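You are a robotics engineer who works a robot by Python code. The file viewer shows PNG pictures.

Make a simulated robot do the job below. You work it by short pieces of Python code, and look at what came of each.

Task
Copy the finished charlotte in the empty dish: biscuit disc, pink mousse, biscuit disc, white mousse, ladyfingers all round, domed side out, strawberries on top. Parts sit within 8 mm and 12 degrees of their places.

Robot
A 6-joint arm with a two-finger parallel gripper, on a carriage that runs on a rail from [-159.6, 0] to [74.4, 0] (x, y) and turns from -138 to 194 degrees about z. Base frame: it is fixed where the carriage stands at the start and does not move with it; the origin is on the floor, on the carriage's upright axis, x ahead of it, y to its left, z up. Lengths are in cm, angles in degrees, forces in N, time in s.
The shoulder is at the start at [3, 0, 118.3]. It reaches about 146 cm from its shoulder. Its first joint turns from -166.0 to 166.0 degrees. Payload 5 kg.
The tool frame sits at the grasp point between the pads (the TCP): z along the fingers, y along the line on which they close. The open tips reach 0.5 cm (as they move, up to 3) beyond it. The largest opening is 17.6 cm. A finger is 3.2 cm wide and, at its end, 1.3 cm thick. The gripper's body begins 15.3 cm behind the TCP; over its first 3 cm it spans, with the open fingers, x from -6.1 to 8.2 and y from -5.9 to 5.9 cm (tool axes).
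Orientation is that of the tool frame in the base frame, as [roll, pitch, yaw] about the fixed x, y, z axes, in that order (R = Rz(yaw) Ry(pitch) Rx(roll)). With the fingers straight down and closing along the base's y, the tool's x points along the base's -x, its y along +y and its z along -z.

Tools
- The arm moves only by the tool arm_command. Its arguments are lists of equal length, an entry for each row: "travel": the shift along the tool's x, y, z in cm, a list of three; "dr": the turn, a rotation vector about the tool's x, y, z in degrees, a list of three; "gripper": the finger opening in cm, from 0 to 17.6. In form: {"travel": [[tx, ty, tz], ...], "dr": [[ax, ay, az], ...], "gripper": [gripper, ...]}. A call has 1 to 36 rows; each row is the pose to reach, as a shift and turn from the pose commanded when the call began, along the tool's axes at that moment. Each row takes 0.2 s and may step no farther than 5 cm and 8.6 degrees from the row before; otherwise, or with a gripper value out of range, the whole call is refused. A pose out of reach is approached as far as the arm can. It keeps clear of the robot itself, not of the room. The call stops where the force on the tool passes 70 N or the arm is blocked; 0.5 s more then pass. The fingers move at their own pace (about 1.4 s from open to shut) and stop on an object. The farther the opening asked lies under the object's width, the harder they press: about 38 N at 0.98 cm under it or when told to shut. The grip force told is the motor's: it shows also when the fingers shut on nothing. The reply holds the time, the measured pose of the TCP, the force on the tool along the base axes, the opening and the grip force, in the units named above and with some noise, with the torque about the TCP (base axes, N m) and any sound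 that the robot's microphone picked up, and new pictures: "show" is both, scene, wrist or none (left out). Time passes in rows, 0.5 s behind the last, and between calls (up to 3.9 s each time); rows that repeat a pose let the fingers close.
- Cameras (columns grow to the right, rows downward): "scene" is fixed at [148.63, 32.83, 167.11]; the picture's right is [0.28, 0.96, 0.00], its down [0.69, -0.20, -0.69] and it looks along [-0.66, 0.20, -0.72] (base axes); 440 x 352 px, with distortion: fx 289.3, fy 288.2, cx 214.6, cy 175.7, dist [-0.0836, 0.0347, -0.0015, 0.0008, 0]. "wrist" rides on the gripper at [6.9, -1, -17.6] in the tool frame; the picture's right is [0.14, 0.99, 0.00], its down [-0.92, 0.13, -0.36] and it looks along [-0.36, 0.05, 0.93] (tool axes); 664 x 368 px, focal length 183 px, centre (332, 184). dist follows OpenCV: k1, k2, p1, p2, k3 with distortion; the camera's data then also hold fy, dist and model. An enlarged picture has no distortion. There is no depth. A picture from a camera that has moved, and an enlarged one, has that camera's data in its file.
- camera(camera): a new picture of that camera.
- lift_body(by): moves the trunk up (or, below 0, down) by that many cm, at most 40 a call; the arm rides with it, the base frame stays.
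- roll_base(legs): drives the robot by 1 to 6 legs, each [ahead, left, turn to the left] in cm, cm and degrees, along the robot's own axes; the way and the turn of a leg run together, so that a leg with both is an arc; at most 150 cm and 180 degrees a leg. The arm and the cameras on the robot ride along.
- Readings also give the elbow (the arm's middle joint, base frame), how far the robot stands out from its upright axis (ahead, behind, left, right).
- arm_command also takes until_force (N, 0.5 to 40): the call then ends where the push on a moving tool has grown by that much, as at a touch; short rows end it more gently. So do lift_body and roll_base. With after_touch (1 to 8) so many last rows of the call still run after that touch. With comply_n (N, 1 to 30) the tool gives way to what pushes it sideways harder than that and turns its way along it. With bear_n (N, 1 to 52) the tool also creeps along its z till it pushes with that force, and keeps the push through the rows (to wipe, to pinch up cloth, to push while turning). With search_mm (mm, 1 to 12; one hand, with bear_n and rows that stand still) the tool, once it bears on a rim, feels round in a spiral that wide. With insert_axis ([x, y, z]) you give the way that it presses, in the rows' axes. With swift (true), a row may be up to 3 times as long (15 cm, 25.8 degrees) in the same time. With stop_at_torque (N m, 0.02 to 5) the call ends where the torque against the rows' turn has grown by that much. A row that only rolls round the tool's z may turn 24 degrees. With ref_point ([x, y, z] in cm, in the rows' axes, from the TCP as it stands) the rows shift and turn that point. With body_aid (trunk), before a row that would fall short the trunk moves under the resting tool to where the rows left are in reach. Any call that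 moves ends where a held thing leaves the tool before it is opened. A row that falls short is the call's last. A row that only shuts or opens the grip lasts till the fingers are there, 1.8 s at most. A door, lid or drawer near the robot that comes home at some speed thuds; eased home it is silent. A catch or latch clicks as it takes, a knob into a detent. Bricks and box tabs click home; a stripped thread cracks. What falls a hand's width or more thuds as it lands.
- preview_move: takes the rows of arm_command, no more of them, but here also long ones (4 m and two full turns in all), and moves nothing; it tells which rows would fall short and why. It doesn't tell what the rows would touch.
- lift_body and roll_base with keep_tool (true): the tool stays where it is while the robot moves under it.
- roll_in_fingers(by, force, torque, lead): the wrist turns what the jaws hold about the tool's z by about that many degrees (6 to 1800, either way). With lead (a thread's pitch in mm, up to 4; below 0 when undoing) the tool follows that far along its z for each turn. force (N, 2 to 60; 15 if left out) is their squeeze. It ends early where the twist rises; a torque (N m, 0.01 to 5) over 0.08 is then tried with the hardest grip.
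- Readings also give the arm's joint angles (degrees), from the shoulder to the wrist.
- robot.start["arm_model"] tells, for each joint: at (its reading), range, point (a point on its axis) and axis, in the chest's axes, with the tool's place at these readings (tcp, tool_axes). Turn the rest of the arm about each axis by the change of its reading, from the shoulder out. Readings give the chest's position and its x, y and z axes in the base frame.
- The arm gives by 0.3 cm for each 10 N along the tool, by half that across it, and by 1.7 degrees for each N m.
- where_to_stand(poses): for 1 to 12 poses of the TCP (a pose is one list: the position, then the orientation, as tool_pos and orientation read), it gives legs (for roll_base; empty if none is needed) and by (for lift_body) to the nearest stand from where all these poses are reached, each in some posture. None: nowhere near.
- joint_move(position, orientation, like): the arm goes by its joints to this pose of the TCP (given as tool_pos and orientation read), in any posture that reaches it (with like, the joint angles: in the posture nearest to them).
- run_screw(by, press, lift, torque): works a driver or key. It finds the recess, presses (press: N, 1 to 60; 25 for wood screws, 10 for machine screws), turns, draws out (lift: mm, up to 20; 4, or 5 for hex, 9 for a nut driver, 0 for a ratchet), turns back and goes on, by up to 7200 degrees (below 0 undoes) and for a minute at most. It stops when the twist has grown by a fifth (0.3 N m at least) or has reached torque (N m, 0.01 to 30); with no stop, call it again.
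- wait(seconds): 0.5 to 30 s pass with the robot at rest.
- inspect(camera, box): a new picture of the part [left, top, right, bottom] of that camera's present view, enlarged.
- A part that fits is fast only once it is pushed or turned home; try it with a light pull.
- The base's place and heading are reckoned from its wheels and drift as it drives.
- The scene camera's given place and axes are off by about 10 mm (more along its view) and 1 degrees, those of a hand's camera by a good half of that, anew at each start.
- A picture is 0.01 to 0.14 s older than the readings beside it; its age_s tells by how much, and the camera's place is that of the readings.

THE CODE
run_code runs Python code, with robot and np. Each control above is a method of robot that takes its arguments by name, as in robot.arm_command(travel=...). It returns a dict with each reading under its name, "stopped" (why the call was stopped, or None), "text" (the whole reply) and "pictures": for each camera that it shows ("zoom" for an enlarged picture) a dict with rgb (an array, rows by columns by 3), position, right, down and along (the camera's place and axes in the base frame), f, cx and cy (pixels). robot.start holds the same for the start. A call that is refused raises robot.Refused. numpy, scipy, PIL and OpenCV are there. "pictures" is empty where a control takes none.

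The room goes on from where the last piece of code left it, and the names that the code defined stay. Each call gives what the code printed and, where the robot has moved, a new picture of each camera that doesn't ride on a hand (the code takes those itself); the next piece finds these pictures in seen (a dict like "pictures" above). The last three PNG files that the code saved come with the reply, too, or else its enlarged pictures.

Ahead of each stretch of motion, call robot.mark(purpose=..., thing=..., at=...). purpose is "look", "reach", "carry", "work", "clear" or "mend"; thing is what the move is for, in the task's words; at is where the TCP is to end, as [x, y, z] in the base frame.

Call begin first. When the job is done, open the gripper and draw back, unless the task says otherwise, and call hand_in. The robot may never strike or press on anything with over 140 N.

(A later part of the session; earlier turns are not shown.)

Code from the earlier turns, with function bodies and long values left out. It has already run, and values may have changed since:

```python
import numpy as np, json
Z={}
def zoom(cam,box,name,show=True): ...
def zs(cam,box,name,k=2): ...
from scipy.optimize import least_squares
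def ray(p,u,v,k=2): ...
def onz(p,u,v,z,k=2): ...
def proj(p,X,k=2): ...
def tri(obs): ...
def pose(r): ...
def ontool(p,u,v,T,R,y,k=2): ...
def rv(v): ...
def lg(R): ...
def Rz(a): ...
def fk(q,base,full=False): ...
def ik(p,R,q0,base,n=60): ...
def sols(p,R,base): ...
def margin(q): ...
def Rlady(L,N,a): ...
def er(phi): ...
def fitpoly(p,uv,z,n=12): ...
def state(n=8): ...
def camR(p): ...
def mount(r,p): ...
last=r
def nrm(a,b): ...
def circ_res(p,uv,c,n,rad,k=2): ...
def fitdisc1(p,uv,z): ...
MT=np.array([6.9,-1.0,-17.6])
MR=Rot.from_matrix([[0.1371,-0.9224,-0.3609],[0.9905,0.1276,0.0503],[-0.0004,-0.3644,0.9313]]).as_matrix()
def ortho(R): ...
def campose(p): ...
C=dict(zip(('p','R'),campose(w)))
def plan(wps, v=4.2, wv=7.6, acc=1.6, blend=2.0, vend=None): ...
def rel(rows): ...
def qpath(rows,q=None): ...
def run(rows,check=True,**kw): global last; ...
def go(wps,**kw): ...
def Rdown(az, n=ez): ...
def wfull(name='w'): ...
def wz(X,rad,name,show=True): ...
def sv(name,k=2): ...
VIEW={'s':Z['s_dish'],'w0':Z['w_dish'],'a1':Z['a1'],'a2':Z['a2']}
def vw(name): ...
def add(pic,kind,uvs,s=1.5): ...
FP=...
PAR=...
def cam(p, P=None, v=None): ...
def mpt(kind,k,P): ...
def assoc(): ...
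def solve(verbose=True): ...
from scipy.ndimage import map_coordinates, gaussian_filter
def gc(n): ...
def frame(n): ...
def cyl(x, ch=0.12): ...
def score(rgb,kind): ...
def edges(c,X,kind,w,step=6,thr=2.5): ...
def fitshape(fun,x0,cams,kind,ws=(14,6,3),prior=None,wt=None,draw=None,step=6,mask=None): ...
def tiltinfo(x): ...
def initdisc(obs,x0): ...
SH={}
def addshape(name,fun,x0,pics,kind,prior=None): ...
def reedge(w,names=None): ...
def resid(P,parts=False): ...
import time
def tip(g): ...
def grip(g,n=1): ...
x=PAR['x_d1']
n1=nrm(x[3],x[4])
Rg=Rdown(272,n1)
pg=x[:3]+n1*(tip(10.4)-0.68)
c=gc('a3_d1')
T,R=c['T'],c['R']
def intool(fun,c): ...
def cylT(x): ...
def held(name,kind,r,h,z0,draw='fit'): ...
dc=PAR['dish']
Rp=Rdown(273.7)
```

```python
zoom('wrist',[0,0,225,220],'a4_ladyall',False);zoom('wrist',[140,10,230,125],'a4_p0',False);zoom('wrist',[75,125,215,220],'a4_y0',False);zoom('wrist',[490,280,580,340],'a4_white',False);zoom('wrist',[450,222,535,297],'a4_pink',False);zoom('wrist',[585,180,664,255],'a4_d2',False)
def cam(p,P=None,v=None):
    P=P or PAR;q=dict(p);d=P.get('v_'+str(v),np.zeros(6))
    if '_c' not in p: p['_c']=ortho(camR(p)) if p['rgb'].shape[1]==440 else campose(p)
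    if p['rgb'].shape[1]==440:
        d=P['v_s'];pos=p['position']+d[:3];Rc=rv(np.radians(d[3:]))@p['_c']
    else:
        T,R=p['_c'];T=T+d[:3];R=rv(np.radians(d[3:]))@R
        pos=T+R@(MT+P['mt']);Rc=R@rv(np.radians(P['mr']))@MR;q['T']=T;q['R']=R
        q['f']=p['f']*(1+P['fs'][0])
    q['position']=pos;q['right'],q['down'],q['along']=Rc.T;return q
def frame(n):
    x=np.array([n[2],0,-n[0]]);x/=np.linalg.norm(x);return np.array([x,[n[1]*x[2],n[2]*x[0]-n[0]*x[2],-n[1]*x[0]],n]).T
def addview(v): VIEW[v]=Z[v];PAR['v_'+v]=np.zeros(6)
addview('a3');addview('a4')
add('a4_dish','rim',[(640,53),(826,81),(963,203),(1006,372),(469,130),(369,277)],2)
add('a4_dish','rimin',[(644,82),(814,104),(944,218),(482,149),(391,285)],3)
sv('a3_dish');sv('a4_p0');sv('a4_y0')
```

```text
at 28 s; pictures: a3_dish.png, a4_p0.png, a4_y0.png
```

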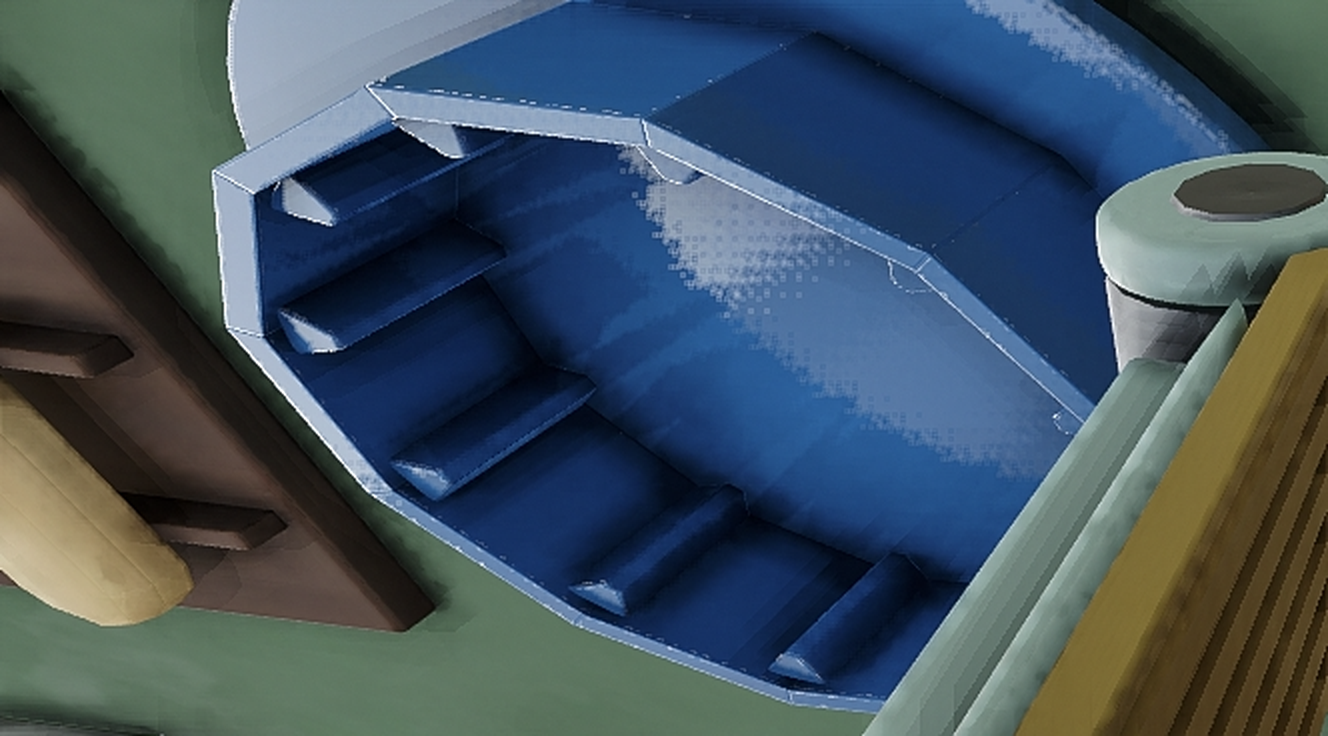

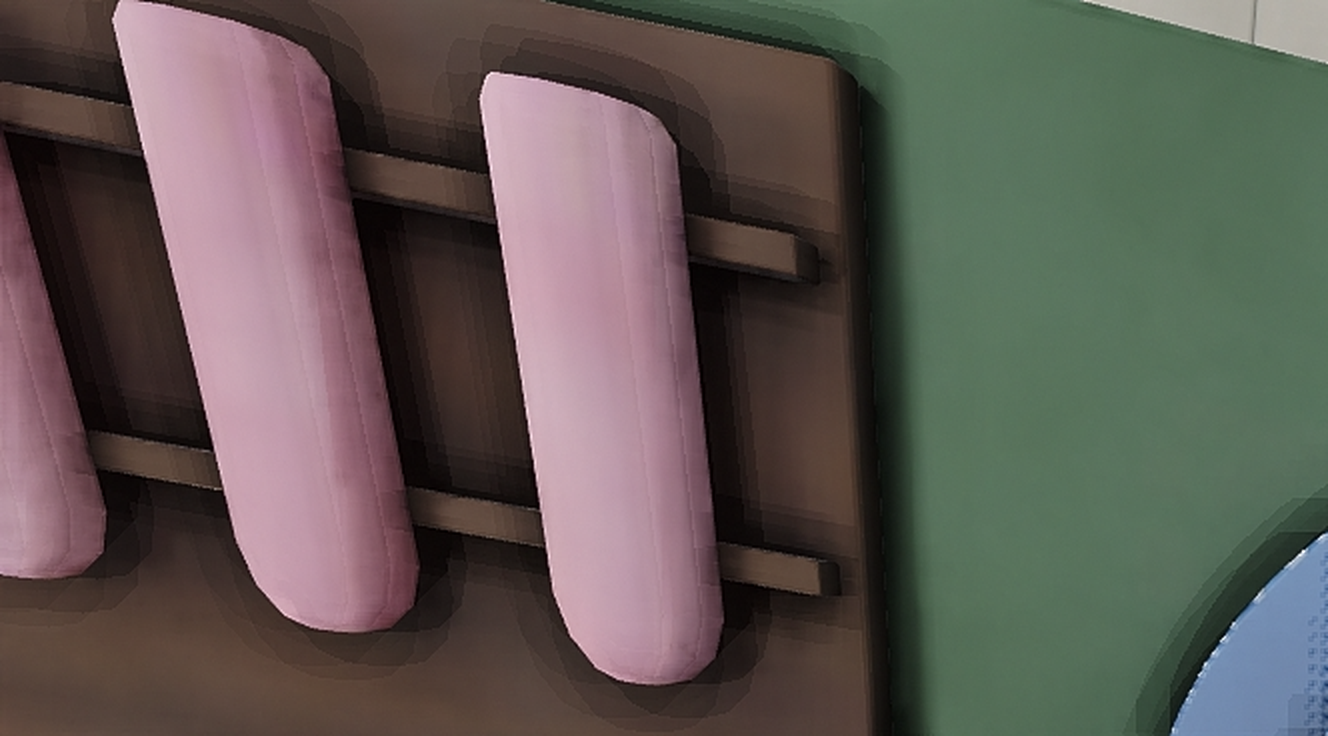

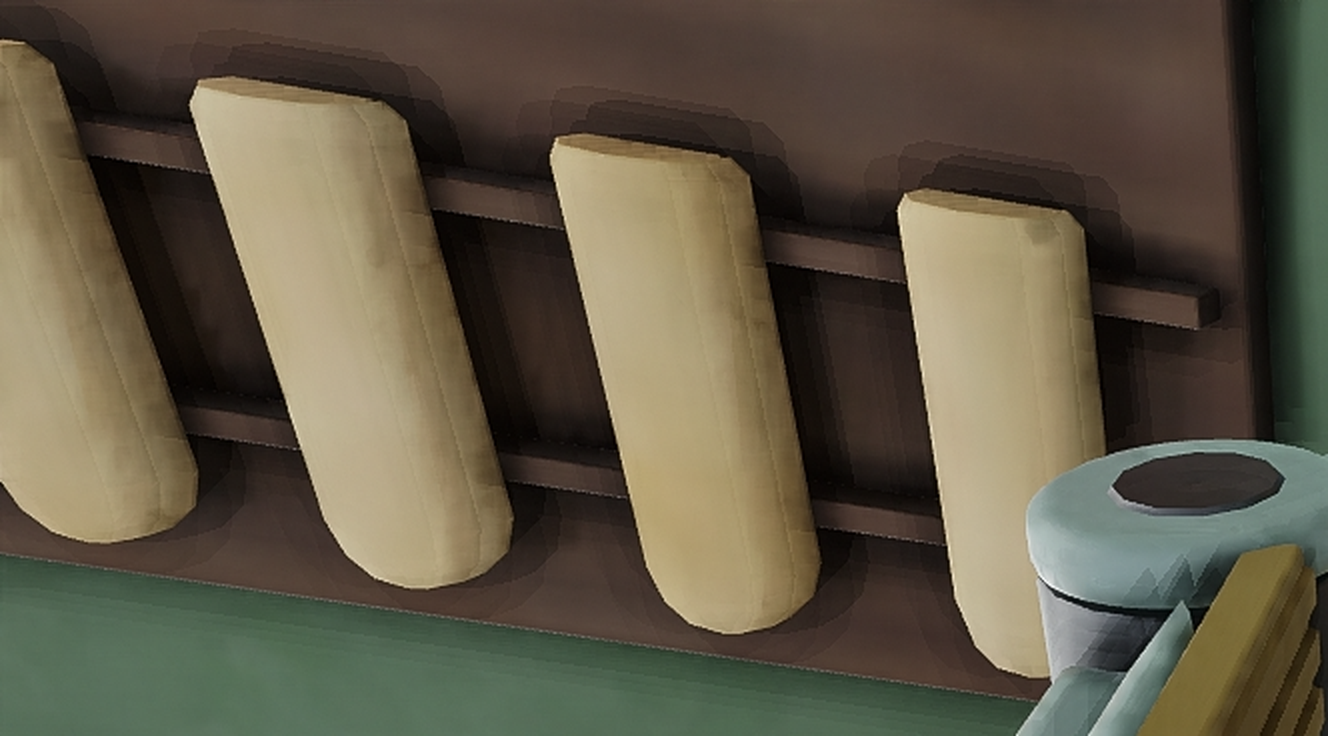

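```python
add('a3_dish','rim',[(368,84),(644,119),(932,255),(213,172),(225,329),(371,495),(577,625),(789,703)])
add('a3_dish','rimin',[(395,118),(642,144),(917,271),(253,194),(263,337)],2)
add('a3_dish','foot',[(817,31),(1060,153)],3)
FP['lb1'].append(('a3_dish',(400,631)));FP['lb0'].append(('a4_p0',(834,59)))
SH['pink']['pics']+=['a3_pink','a4_pink'];SH['d2']['pics']+=['a3_d2','a4_d2']
t=time.time();solve(False);reedge(5,['pink','d2']);solve();print(time.time()-t)
h1=held('a4_dish','yellow',5.2,1.3,1.7)
c=gc('a4_dish');print('disc centre now',c['T']+c['R']@h1[:3],'cmd',C['p'],'tool',c['T'])
```

```text
mt [-0.247  0.109  1.104] +- [0.045 0.026 0.13 ]
mr [ 0.326 -0.322 -0.564] +- [0.057 0.065 0.072]
fs [-0.001] +- [0.002]
dish [71.496 60.455 87.763 18.718] +- [0.034 0.06  0.133 0.086]
mod [61.217 92.999 14.808] +- [0.068 0.116 0.296]
geo [7.323 6.849 2.82  6.134 0.363] +- [0.015 0.016 0.021 0.028 0.035]
fg [1.571 4.138 0.051] +- [0.014 0.042 0.041]
tip12.06 [2.199] +- [0.113]
tip17.59 [0.451] +- [0.101]
v_s [-0.215  0.811 -1.225  0.521  0.208 -0.808] +- [0.198 0.171 0.231 0.071 0.065 0.083]
v_w0 [-0.033 -0.072  0.005 -0.041  0.005 -0.084] +- [0.128 0.096 0.047 0.069 0.073 0.116]
v_a1 [-0.048 -0.048 -0.059 -0.039 -0.107  0.055] +- [0.034 0.033 0.032 0.05  0.053 0.039]
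v_a2 [ 0.083  0.099  0.071 -0.002 -0.039  0.039] +- [0.032 0.036 0.029 0.045 0.049 0.042]
p_lb1 [86.337 72.871 84.424] +- [0.075 0.098 0.143]
p_lb0 [87.32  47.98  84.384] +- [0.069 0.066 0.147]
p_b0 [24.608 48.017 84.819] +- [0.327 0.105 0.29 ]
p_b1 [22.845 77.759 83.871] +- [1.058 1.205 0.909]
p_b2 [52.588 77.567 84.462] +- [0.058 0.111 0.146]
p_sg [48.148 89.597 83.726] +- [0.095 0.14  0.155]
x_d1 [50.115 50.498 86.338  0.004 -0.187  5.17   1.297] +- [0.035 0.054 0.135 0.004 0.004 0.011 0.024]
x_pink [45.797 70.461 88.099  0.002  0.002  5.19   2.783] +- [0.047 0.073 0.131 0.001 0.002 0.011 0.016]
x_d2 [26.102 59.095 86.532 -0.006  0.13   5.181  1.299] +- [0.085 0.076 0.136 0.002 0.001 0.012 0.017]
v_a3 [-0.009 -0.078 -0.029  0.004  0.172 -0.038] +- [0.031 0.039 0.03  0.042 0.047 0.042]
v_a4 [-0.007  0.041  0.02   0.071  0.071 -0.049] +- [0.034 0.037 0.028 0.051 0.049 0.044]
{'s_dish:rim': 1.4, 'w_dish:rim': 0.8, 'a1_dish:rim': 1.0, 'a1_dish:rimin': 0.8, 'a1_dish:ribfoot': 1.2, 'a1_dish:ribtop': 1.5, 'a2_dish:rim': 1.1, 'a2_dish:rimin': 0.9, 'a2_dish:foot': 0.9, 'a2_dish:ribtop': 0.8, 'a2_dish:ribfoot': 0.6, 's_dish:foot': 0.7, 'a1_model:mrim': 0.7, 'a1_model:mfoot': 0.7, 'a2_model:mrim': 0.8, 'a2_model:mfoot': 0.6, 's_model:mrim': 1.0, 'a4_dish:rim': 0.9, 'a4_dish:rimin': 0.6, 'a3_dish:rim': 1.2, 'a3_dish:rimin': 1.5, 'a3_dish:foot': 0.5, 'lb1': 0.8, 'lb0': 1.0, 'b0': 0.5, 'b1': 0.2, 'b2': 0.3, 'sg': 0.1, 'a2_fL:f': 1.3, 'a2_fR:f': 1.3, 'w_fingL:f': 1.2, 'w_lady:f': 1.4, 'prior': 0.8, 'pvs': 0.5, 'pvw0': 0.3, 'pva1': 1.2, 'pva2': 1.5, 'pva3': 1.3, 'pva4': 0.8, 'tipprior': 0.5, 'd1@a2_d1': 0.2, 'd1@a1_d1b': 0.3, 'd1@s_d1': 0.3, 'pink@s_mousse': 0.2, 'pink@a2_pink': 0.3, 'pink@a3_pink': 0.4, 'pink@a4_pink': 1.9, 'd2@s_d2': 0.8, 'd2@a1_d2': 0.3, 'd2@a3_d2': 0.9, 'd2@a4_d2':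 0.8, 'd2pr': 0.4}
52.01156973838806
in hand [-0.086 -0.046  1.518  0.003  0.014  5.2    1.3  ] [(128, 0.17)]
disc centre now [71.649 60.836 90.635] cmd [71.603 60.673 92.2  ] tool [71.612 60.749 92.154]
at 28 s; pictures: fit.png
```

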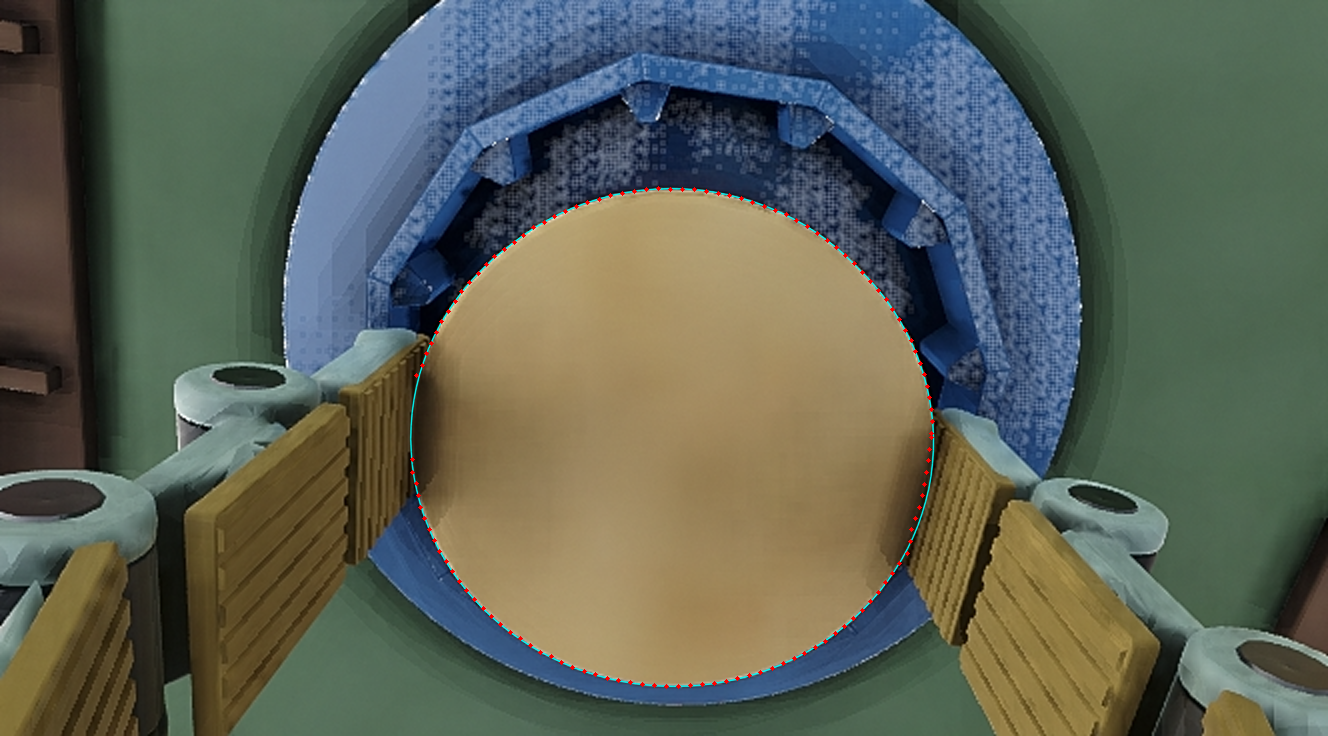

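```python
h1=held('a4_dish','yellow',5.175,1.3,1.5,draw=None)
dc=PAR['dish'];cur=c['T']+c['R']@h1[:3];tgt=C['p']+np.r_[dc[:2]-cur[:2],0];tgt[2]=90.55
go([(tgt+[0,0,.7],C['R'],10.0),(tgt,C['R'],10.0)],v=1,acc=.5,vend=.3,blend=.5,until_force=3)
wfull('a5');wz([dc[0],dc[1],88],9,'a5_dish');zs('scene',[195,145,245,190],'s_tmp')
```

```text
in hand [-0.055 -0.049  1.429  0.002  0.014  5.175  1.3  ] [(129, 0.14)]
t 29.1 rows 4 pos [71.52 60.35 90.61] err [0.075 0.027 0.06 ] [0.023 0.028 0.12 ] rot [ 0.206 -0.087 -0.2  ] [-0.048 -0.157 -0.192] g 10.29 9.2 F [0.4, 0.3, -0.4] q [  5.  31. 111.   0.  38. -38.]
at 29 s; pictures: scene, a5.png, a5_dish.png, s_tmp.png
```

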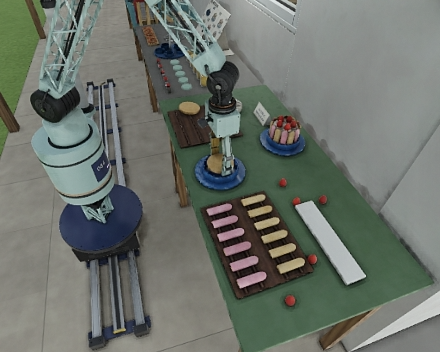

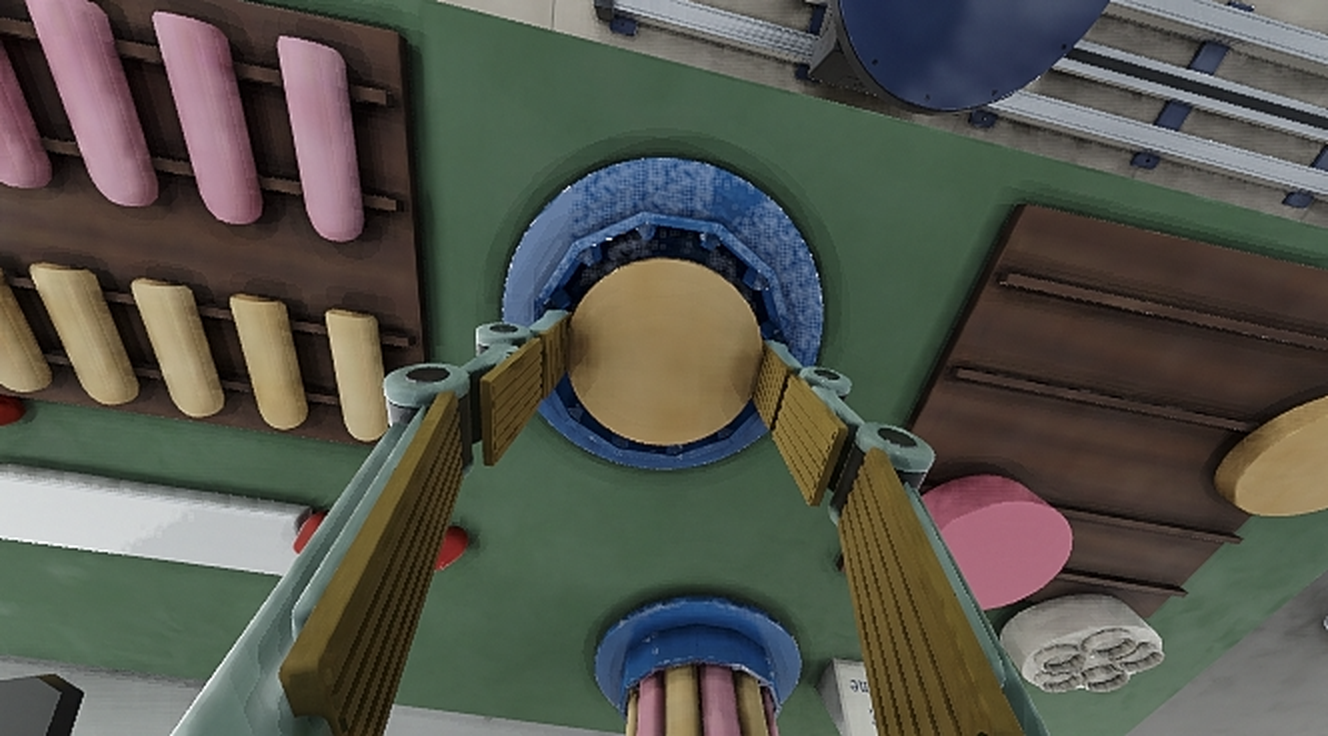

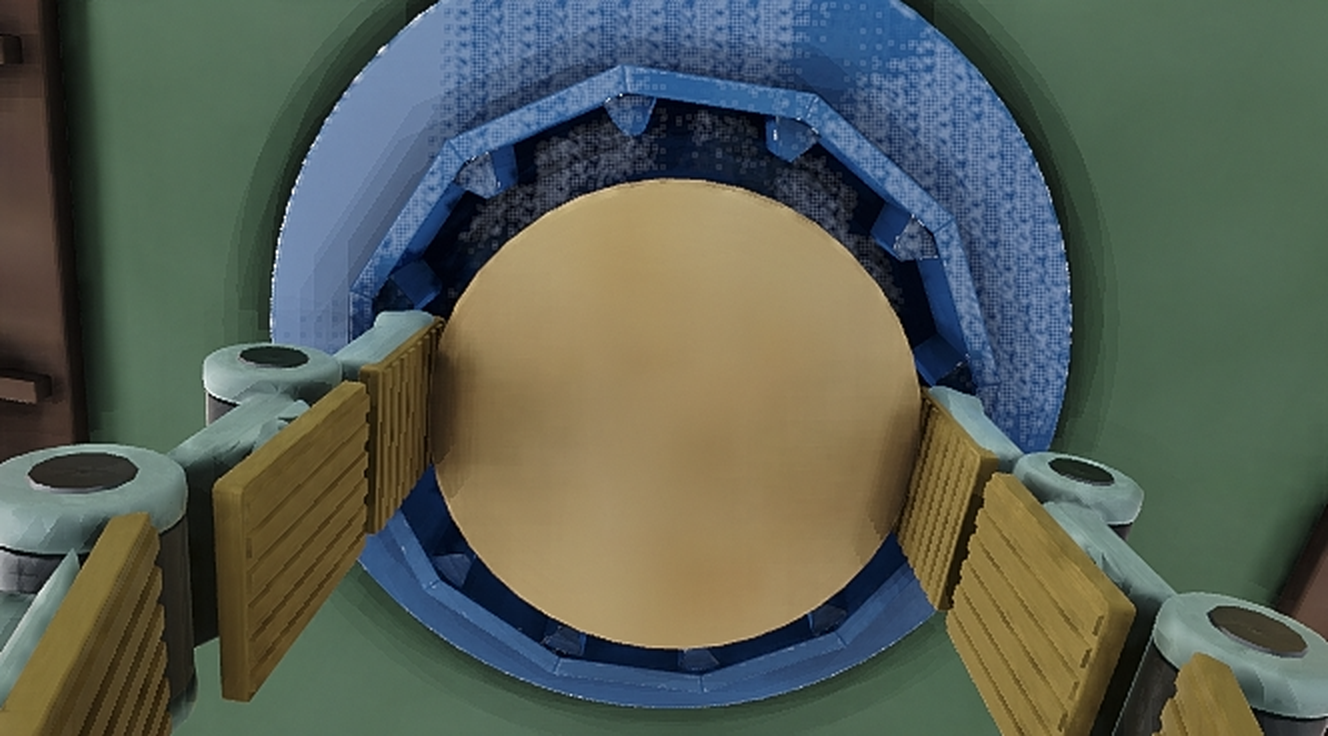

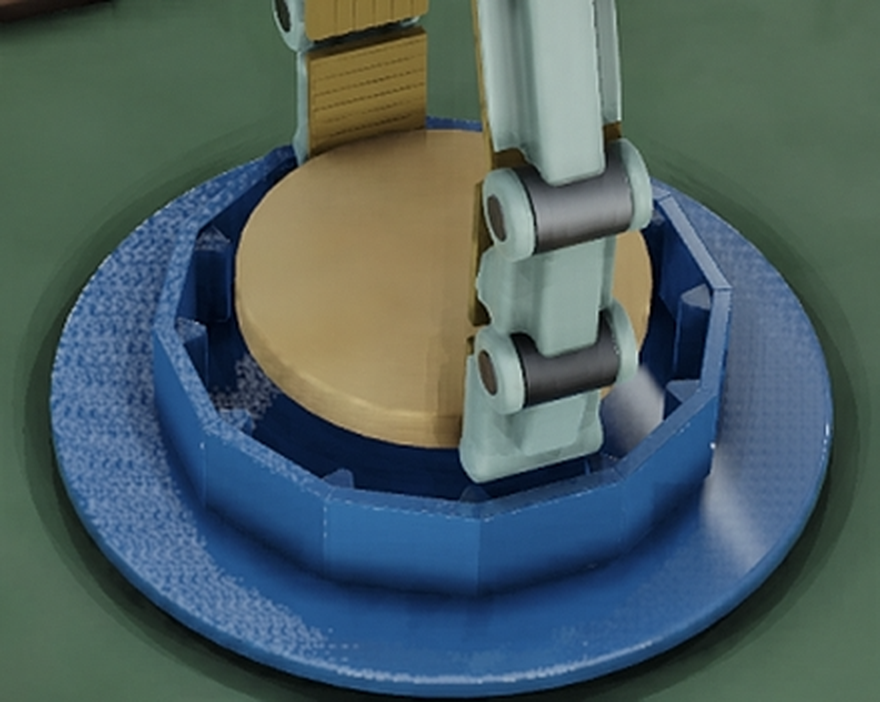

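```python
def dishpnp(name,rim,rimin=(),d0=None):
    c=gc(name);d0=PAR['dish'] if d0 is None else d0;obs=[]
    for kind,uvs in(('rim',rim),('rimin',rimin)):
        X=np.array([mpt(kind,k,dict(PAR,dish=d0)) for k in range(12)])
        for uv in uvs: obs.append((kind,int(np.argmin(np.linalg.norm(proj(c,X)-uv,axis=1))),np.array(uv)))
    r=least_squares(lambda d:np.concatenate([proj(c,mpt(kind,k,dict(PAR,dish=d)))[0]-uv for kind,k,uv in obs]),d0)
    return r.x,np.abs(r.fun).max()
rim5=[(621,65),(815,93),(952,222),(997,386),(448,142),(352,292),(423,589),(553,673),(703,692),(845,646)];rin5=[(626,93),(804,118),(933,235),(464,163),(436,581),(561,656),(702,674),(833,631)]
print(dishpnp('a5_dish',rim5,rin5))
h1=held('a5_dish','yellow',5.175,1.3,1.5,draw=None);c=gc('a5_dish');print(c['T']+c['R']@h1[:3])
```

```text
(array([71.638, 60.467, 87.838, 18.616]), np.float64(3.5389289769111656))
in hand [-0.051 -0.051  1.42   0.003  0.015  5.175  1.3  ] [(122, 0.17)]
[71.519 60.404 89.25 ]
at 29 s; pictures: none, as the robot has not moved
```

```python
tgt=C['p']+[.11,.06,-.25]
run([(tgt,C['R'],10.0),(tgt,C['R'],10.0),(tgt,C['R'],10.0),(tgt,C['R'],11.3)])
wfull('a6');wz([dc[0],dc[1],87],9,'a6_dish');zs('scene',[195,145,245,190],'s_tmp');print(last['text'])
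```

```text
t 30.3 rows 4 pos [71.79 60.28 90.34] err [ 0.235 -0.103  0.04 ] [0.201 0.036 0.075] rot [ 0.206 -0.087 -0.1  ] [-0.013 -0.158 -0.088] g 11.3 0.0 F [-0.2, 0.8, 0.7] q [  5.  31. 111.   0.  38. -38.]  
time_s: 30.3
tool_pos: [71.79, 60.28, 90.34]
orientation: [-179.9, 0.2, -86.4]
ft_force: [-0.2, 0.8, 0.7]
mean force: [0.19, -0.21, 0.41]
moment: [0.03, -0.03, 0.02]
grip_width: 11.3
finger_force: 0.0
joint angles: [4.8, 30.9, 0.0, 110.6, 0.0, 38.4, -37.9]
elbow: [53.15, 33.23, 157.64]
joints allow a turn about the tool's z of: [210.0, -130.0]
trunk travel left (down, up): [-1.0, 34.0]
robot x, y, heading: [30.75, 0.17, 60.2]
stands out: [79.4, 117.1, 192.0, 64.7]
chest position: [30.6, 0.04, 104.3]
chest axes: [[0.4945, 0.8692, 0.0], [-0.8692, 0.4945, 0.0], [0.0, 0.0, 1.0]]
at 30 s; pictures: scene, a6.png, a6_dish.png, s_tmp.png
```

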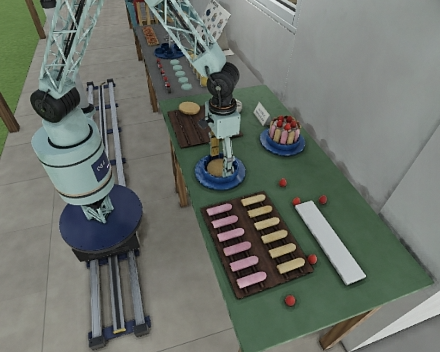

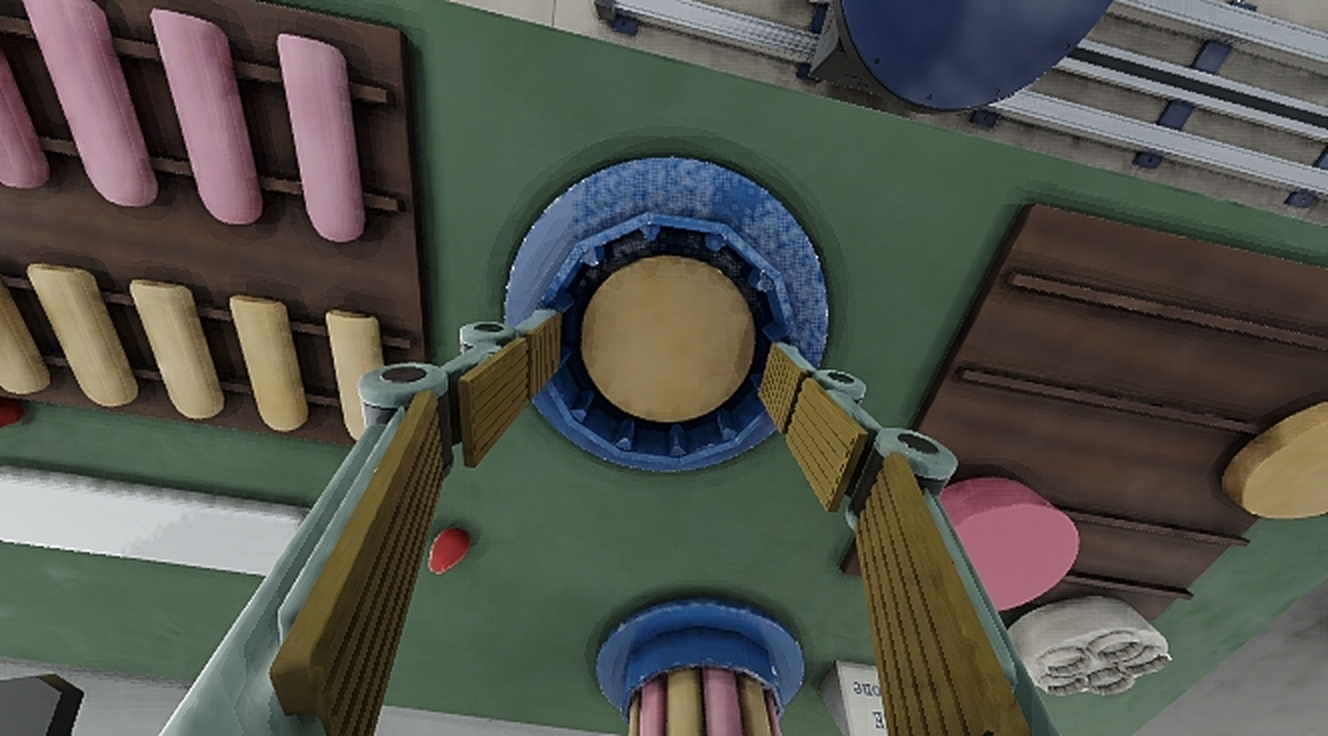

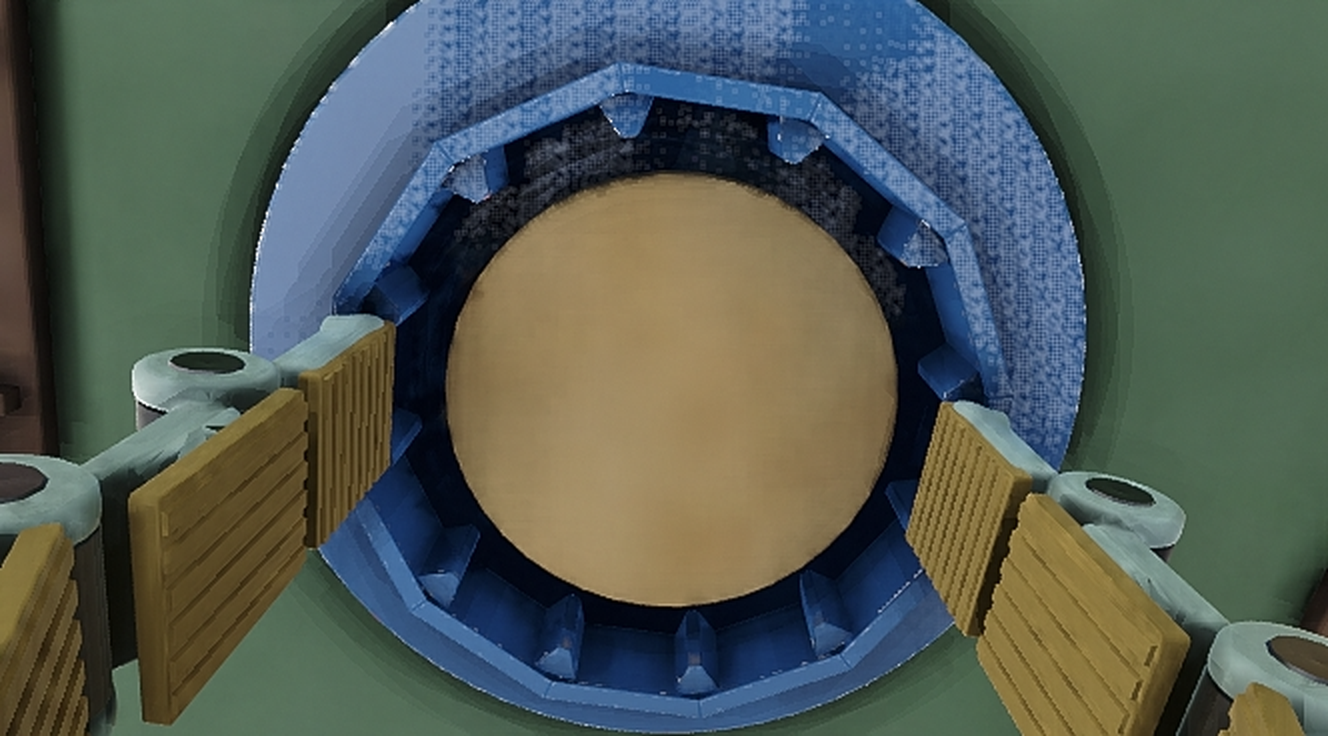

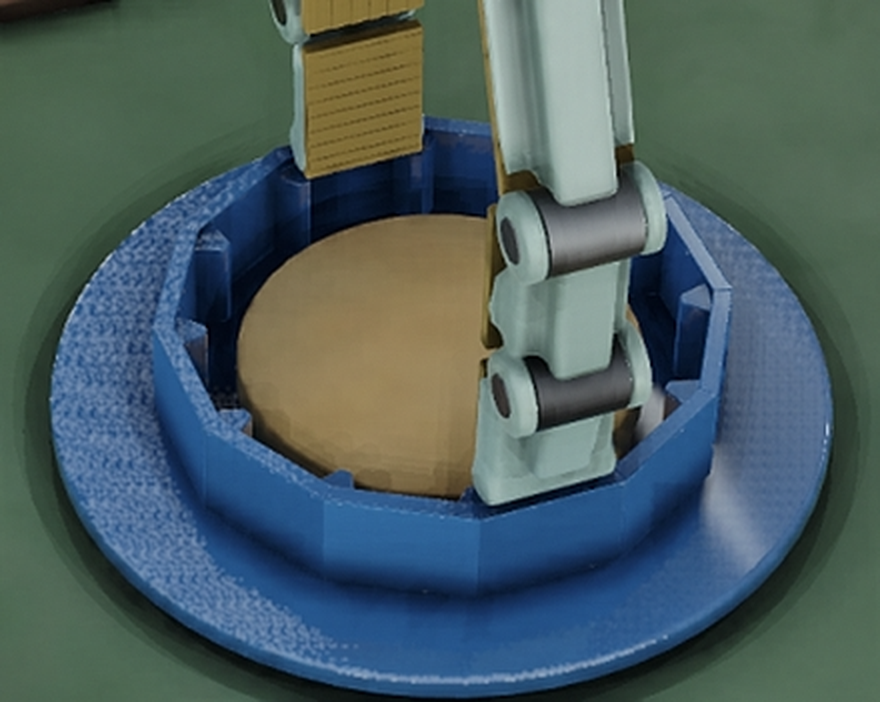

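```python
rim6=[(618,62),(821,93),(964,225),(437,141),(332,301),(412,607),(546,698),(699,717),(848,670)];rin6=[(622,92),(810,119),(945,238),(453,162),(424,599),(554,680),(699,698),(836,654)]
d6,e=dishpnp('a6_dish',rim6,rin6);print(d6,e)
c=gc('a6_dish')
def flat(r,h,ch=.12): return lambda x:cyl(np.r_[x[:3],0,0,r,h],ch)
x,info=fitshape(flat(5.175,1.3),[d6[0],d6[1],d6[2]-1.5],[c],'yellow');print('disc',x,x-d6[:3],info)
zoom('wrist',[240,70,425,245],'a6_plate',False)
def plate(d): return lambda x:cyl(np.r_[d[0]+x[3],d[1]+x[4],d[2]-x[0],0,0,x[1],x[2]],.15)
for n,d in(('a6_plate',d6),('s_dish',PAR['dish']),('w_dish',PAR['dish'])):
    print(n,fitshape(plate(d),[2.82,9.7,.8,0,0],[gc(n)],'blue',prior=lambda x:np.r_[(x[0]-2.82)*1e3,(x[2]-.85)*100],draw='fit' if n=='a6_plate' else None))
```

```text
[71.703 60.488 87.767 18.724] 4.071706828506535
disc [71.58  60.484 86.22 ] [-0.123 -0.004 -1.547] [(116, 0.21)]
a6_plate (array([ 2.82 ,  9.826,  0.85 , -0.006,  0.062]), [(73, 0.04)])
s_dish (array([ 2.82 ,  9.994,  0.851, -0.076,  0.013]), [(157, 0.22)])
w_dish (array([ 2.82 , 10.006,  0.851, -0.001,  0.037]), [(148, 0.21)])
at 30 s; pictures: fit.png
```

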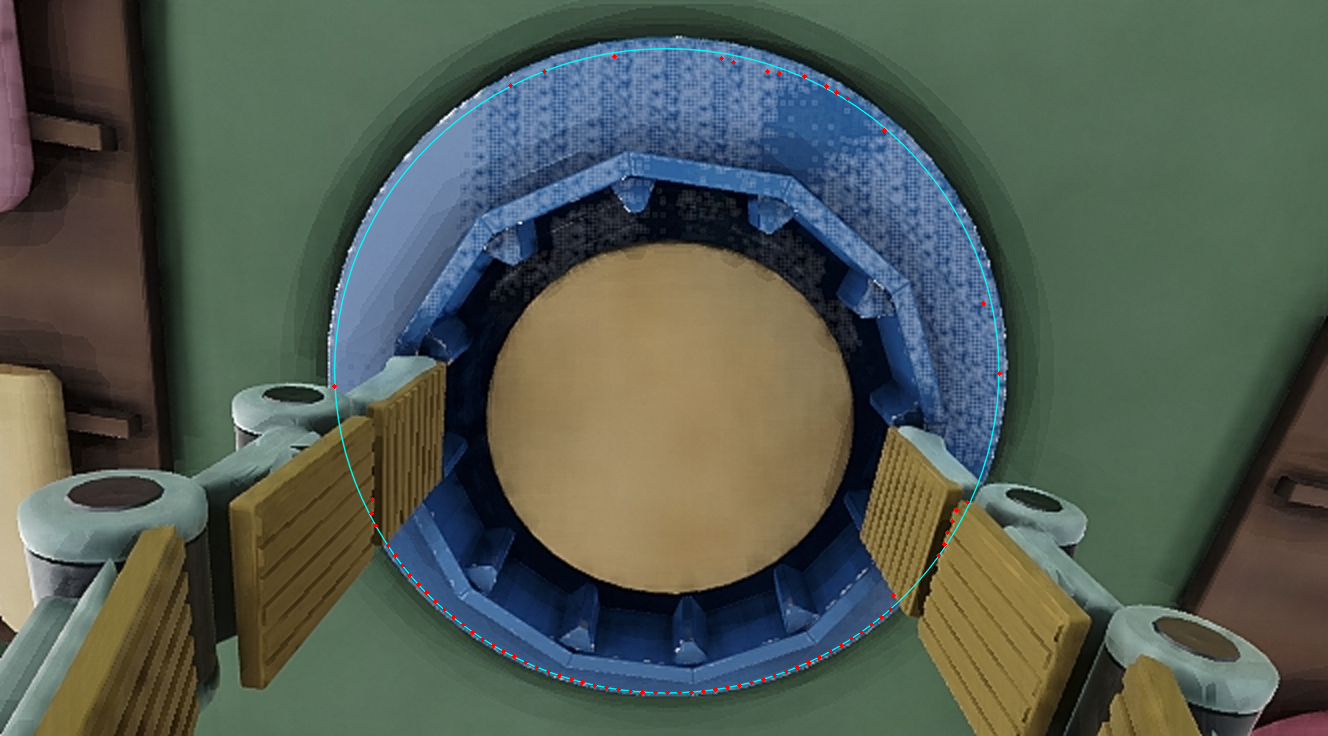

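```python
_sc=score
def score(rgb,kind):
    if kind=='bg':
        a=gaussian_filter(rgb.astype(float),(.7,.7,0));return a[...,2]-a[...,1]
    return _sc(rgb,kind)
def platefit(name,d0=None,draw=None,ws=(10,5,3)):
    d0=PAR['dish'] if d0 is None else d0
    x,info=fitshape(lambda x:cyl(np.r_[x[0],x[1],x[2]-2.82,0,0,10.0,.85],.15),d0[:3],[gc(name)],'bg',draw=draw,ws=ws,prior=lambda x:(x[2:]-d0[2])*5);return x,info
print(platefit('a6_plate'),platefit('a5_dish'),platefit('a4_dish'))
x=PAR['x_pink'];Rg=Rdown(273.7);pg=x[:3]+[0,0,tip(10.4)-0.9]
robot.mark(purpose='reach',thing='pink mousse',at=pg.tolist())
go([(C['p']+[0,0,4],Rg,11.8),(pg+[0,0,4.5],Rg,12),(pg,Rg,11.7)],vend=0.7,blend=2.5)
wz(x[:3],7,'b1_pink');print(held('b1_pink','pink',5.185,2.78,1.6))
zoom('wrist',[385,215,560,330],'b1_white',False);wfull('b1')
```

```text
(array([71.702, 60.466, 87.811]), [(157, 0.02)]) (array([71.635, 60.432, 87.884]), [(133, 0.01)]) (array([71.489, 60.441, 87.743]), [(139, 0.02)])
t 33.6 rows 13 pos [45.99 70.51 89.7 ] err [ 0.193  0.049 -0.039] [ 0.119  0.074 -0.123] rot [ 0.206 -0.087 -0.1  ] [-0.002 -0.168 -0.142] g 11.73 0.1 F [0.1, 0.5, -0.7] q [-18.  31. 112.  -0.  37. -15.]  
in hand [-0.032 -0.021  1.528  0.006  0.005  5.185  2.78 ] [(156, 0.22)]
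[-0.032 -0.021  1.528  0.006  0.005  5.185  2.78 ]
at 34 s; pictures: scene, b1_pink.png, fit.png, b1.png
```

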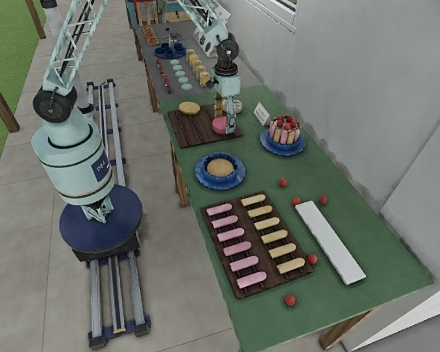

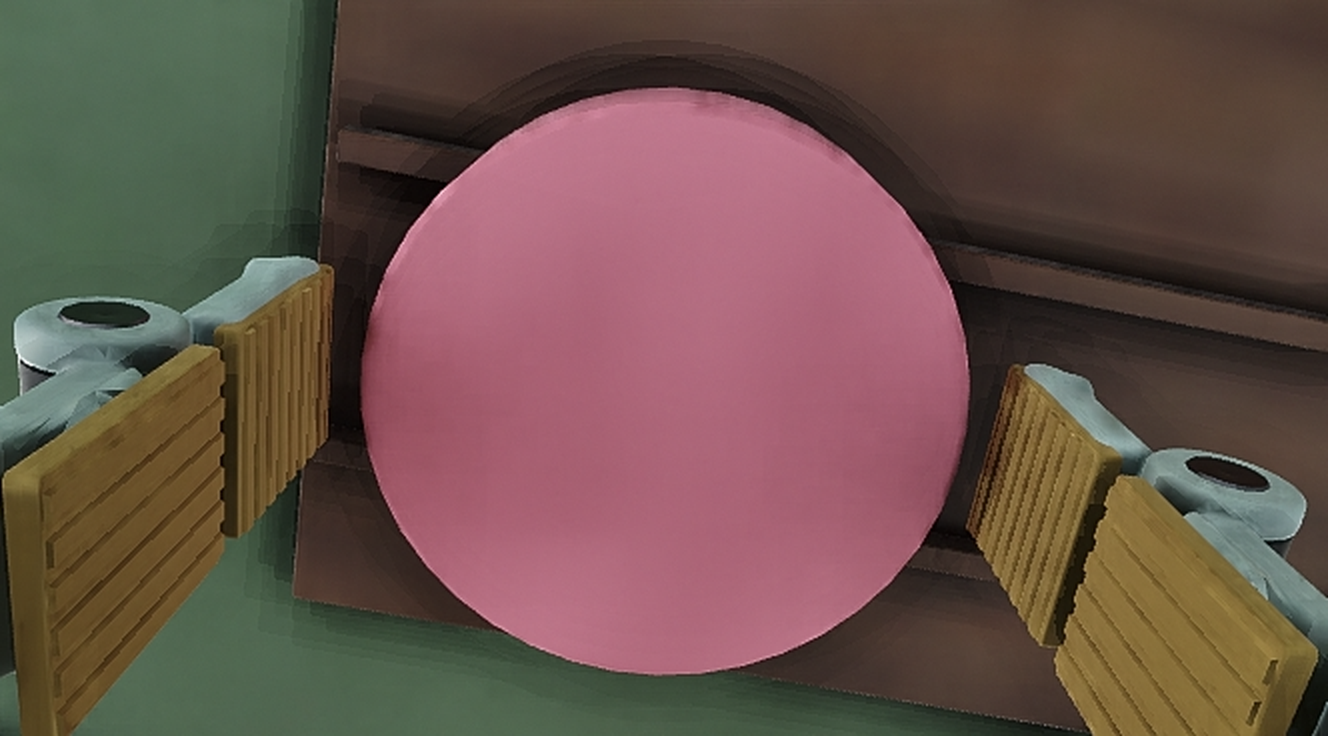

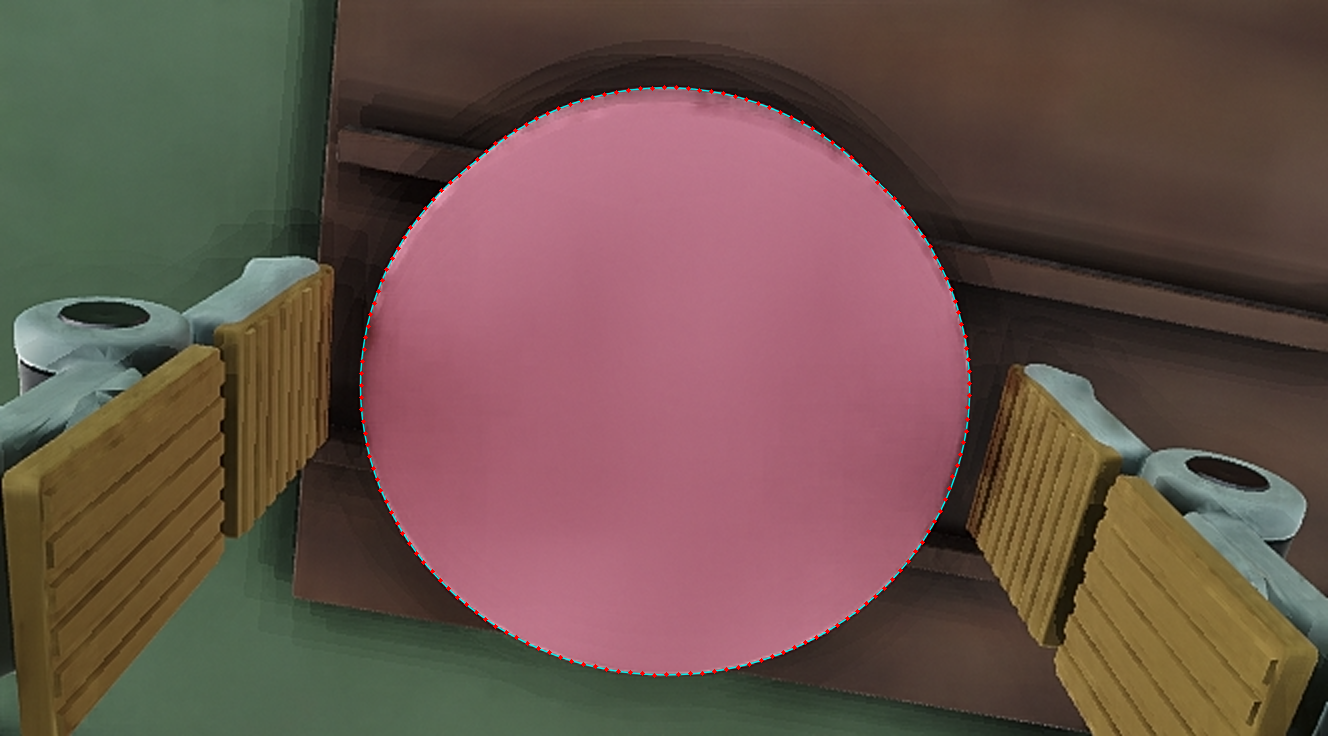

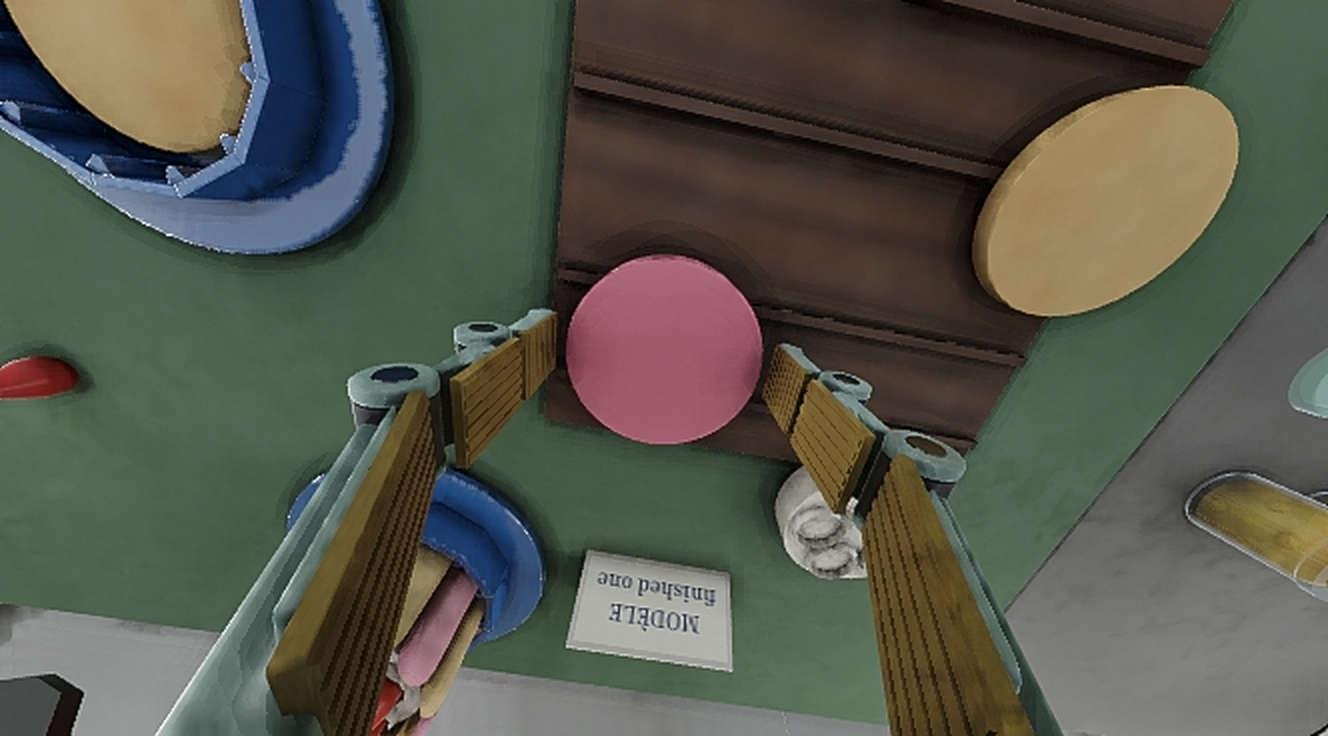

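```python
zoom('wrist',[480,35,625,165],'b1_d2',False)
grip(9.97,2)
wz(PAR['x_pink'][:3],7,'b2_pink',False);h=held('b2_pink','pink',5.185,2.78,1.53,draw=None)
assert last['finger_force']>6
DC=np.array([71.58,60.46,87.78,18.72]);Rp=Rdown(273.7)
tp=np.r_[DC[:2],0]-np.r_[(Rp@h[:3])[:2],0]-[.05,.04,0]
robot.mark(purpose='carry',thing='pink mousse',at=[tp[0],tp[1],90.55])
go([(np.r_[C['p'][:2],95],Rp,9.97),(tp+[0,0,95],Rp,9.97),(tp+[0,0,91.3],Rp,9.97)],v=3.5,acc=1.2,vend=0.5,blend=2)
wz([DC[0],DC[1],86.5],11,'b3_dish');h=held('b3_dish','pink',5.185,2.78,1.53,draw=None);c=gc('b3_dish');cur=c['T']+c['R']@h[:3];d,info=platefit('b3_dish',DC);print(cur,d,info,d-cur)
zs('scene',[195,145,245,190],'s_tmp')
```

```text
t 34.6 rows 2 pos [46.01 70.54 89.73] err [ 0.213  0.079 -0.009] [ 0.125  0.049 -0.071] rot [ 0.206 -0.087 -0.1  ] [ 0.016 -0.187 -0.145] g 10.28 10.9 F [0.8, -0.4, 0.6] q [-18.  31. 112.  -0.  37. -15.]  
in hand [-0.034 -0.044  1.536  0.004  0.006  5.185  2.78 ] [(154, 0.18)]
t 38.1 rows 15 pos [71.66 60.35 91.44] err [ 0.172 -0.034  0.14 ] [ 0.161 -0.07   0.104] rot [ 0.206 -0.087 -0.1  ] [-0.007 -0.222 -0.204] g 10.28 11.2 F [0.3, 0.2, -1.0] q [  5.  30. 110.  -0.  39. -38.]  
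in hand [-0.016 -0.048  1.543  0.012  0.001  5.185  2.78 ] [(108, 0.18)]
[71.702 60.333 89.861] [71.644 60.392 87.783] [(155, 0.02)] [-0.058  0.059 -2.078]
at 38 s; pictures: scene, b3_dish.png, s_tmp.png
```

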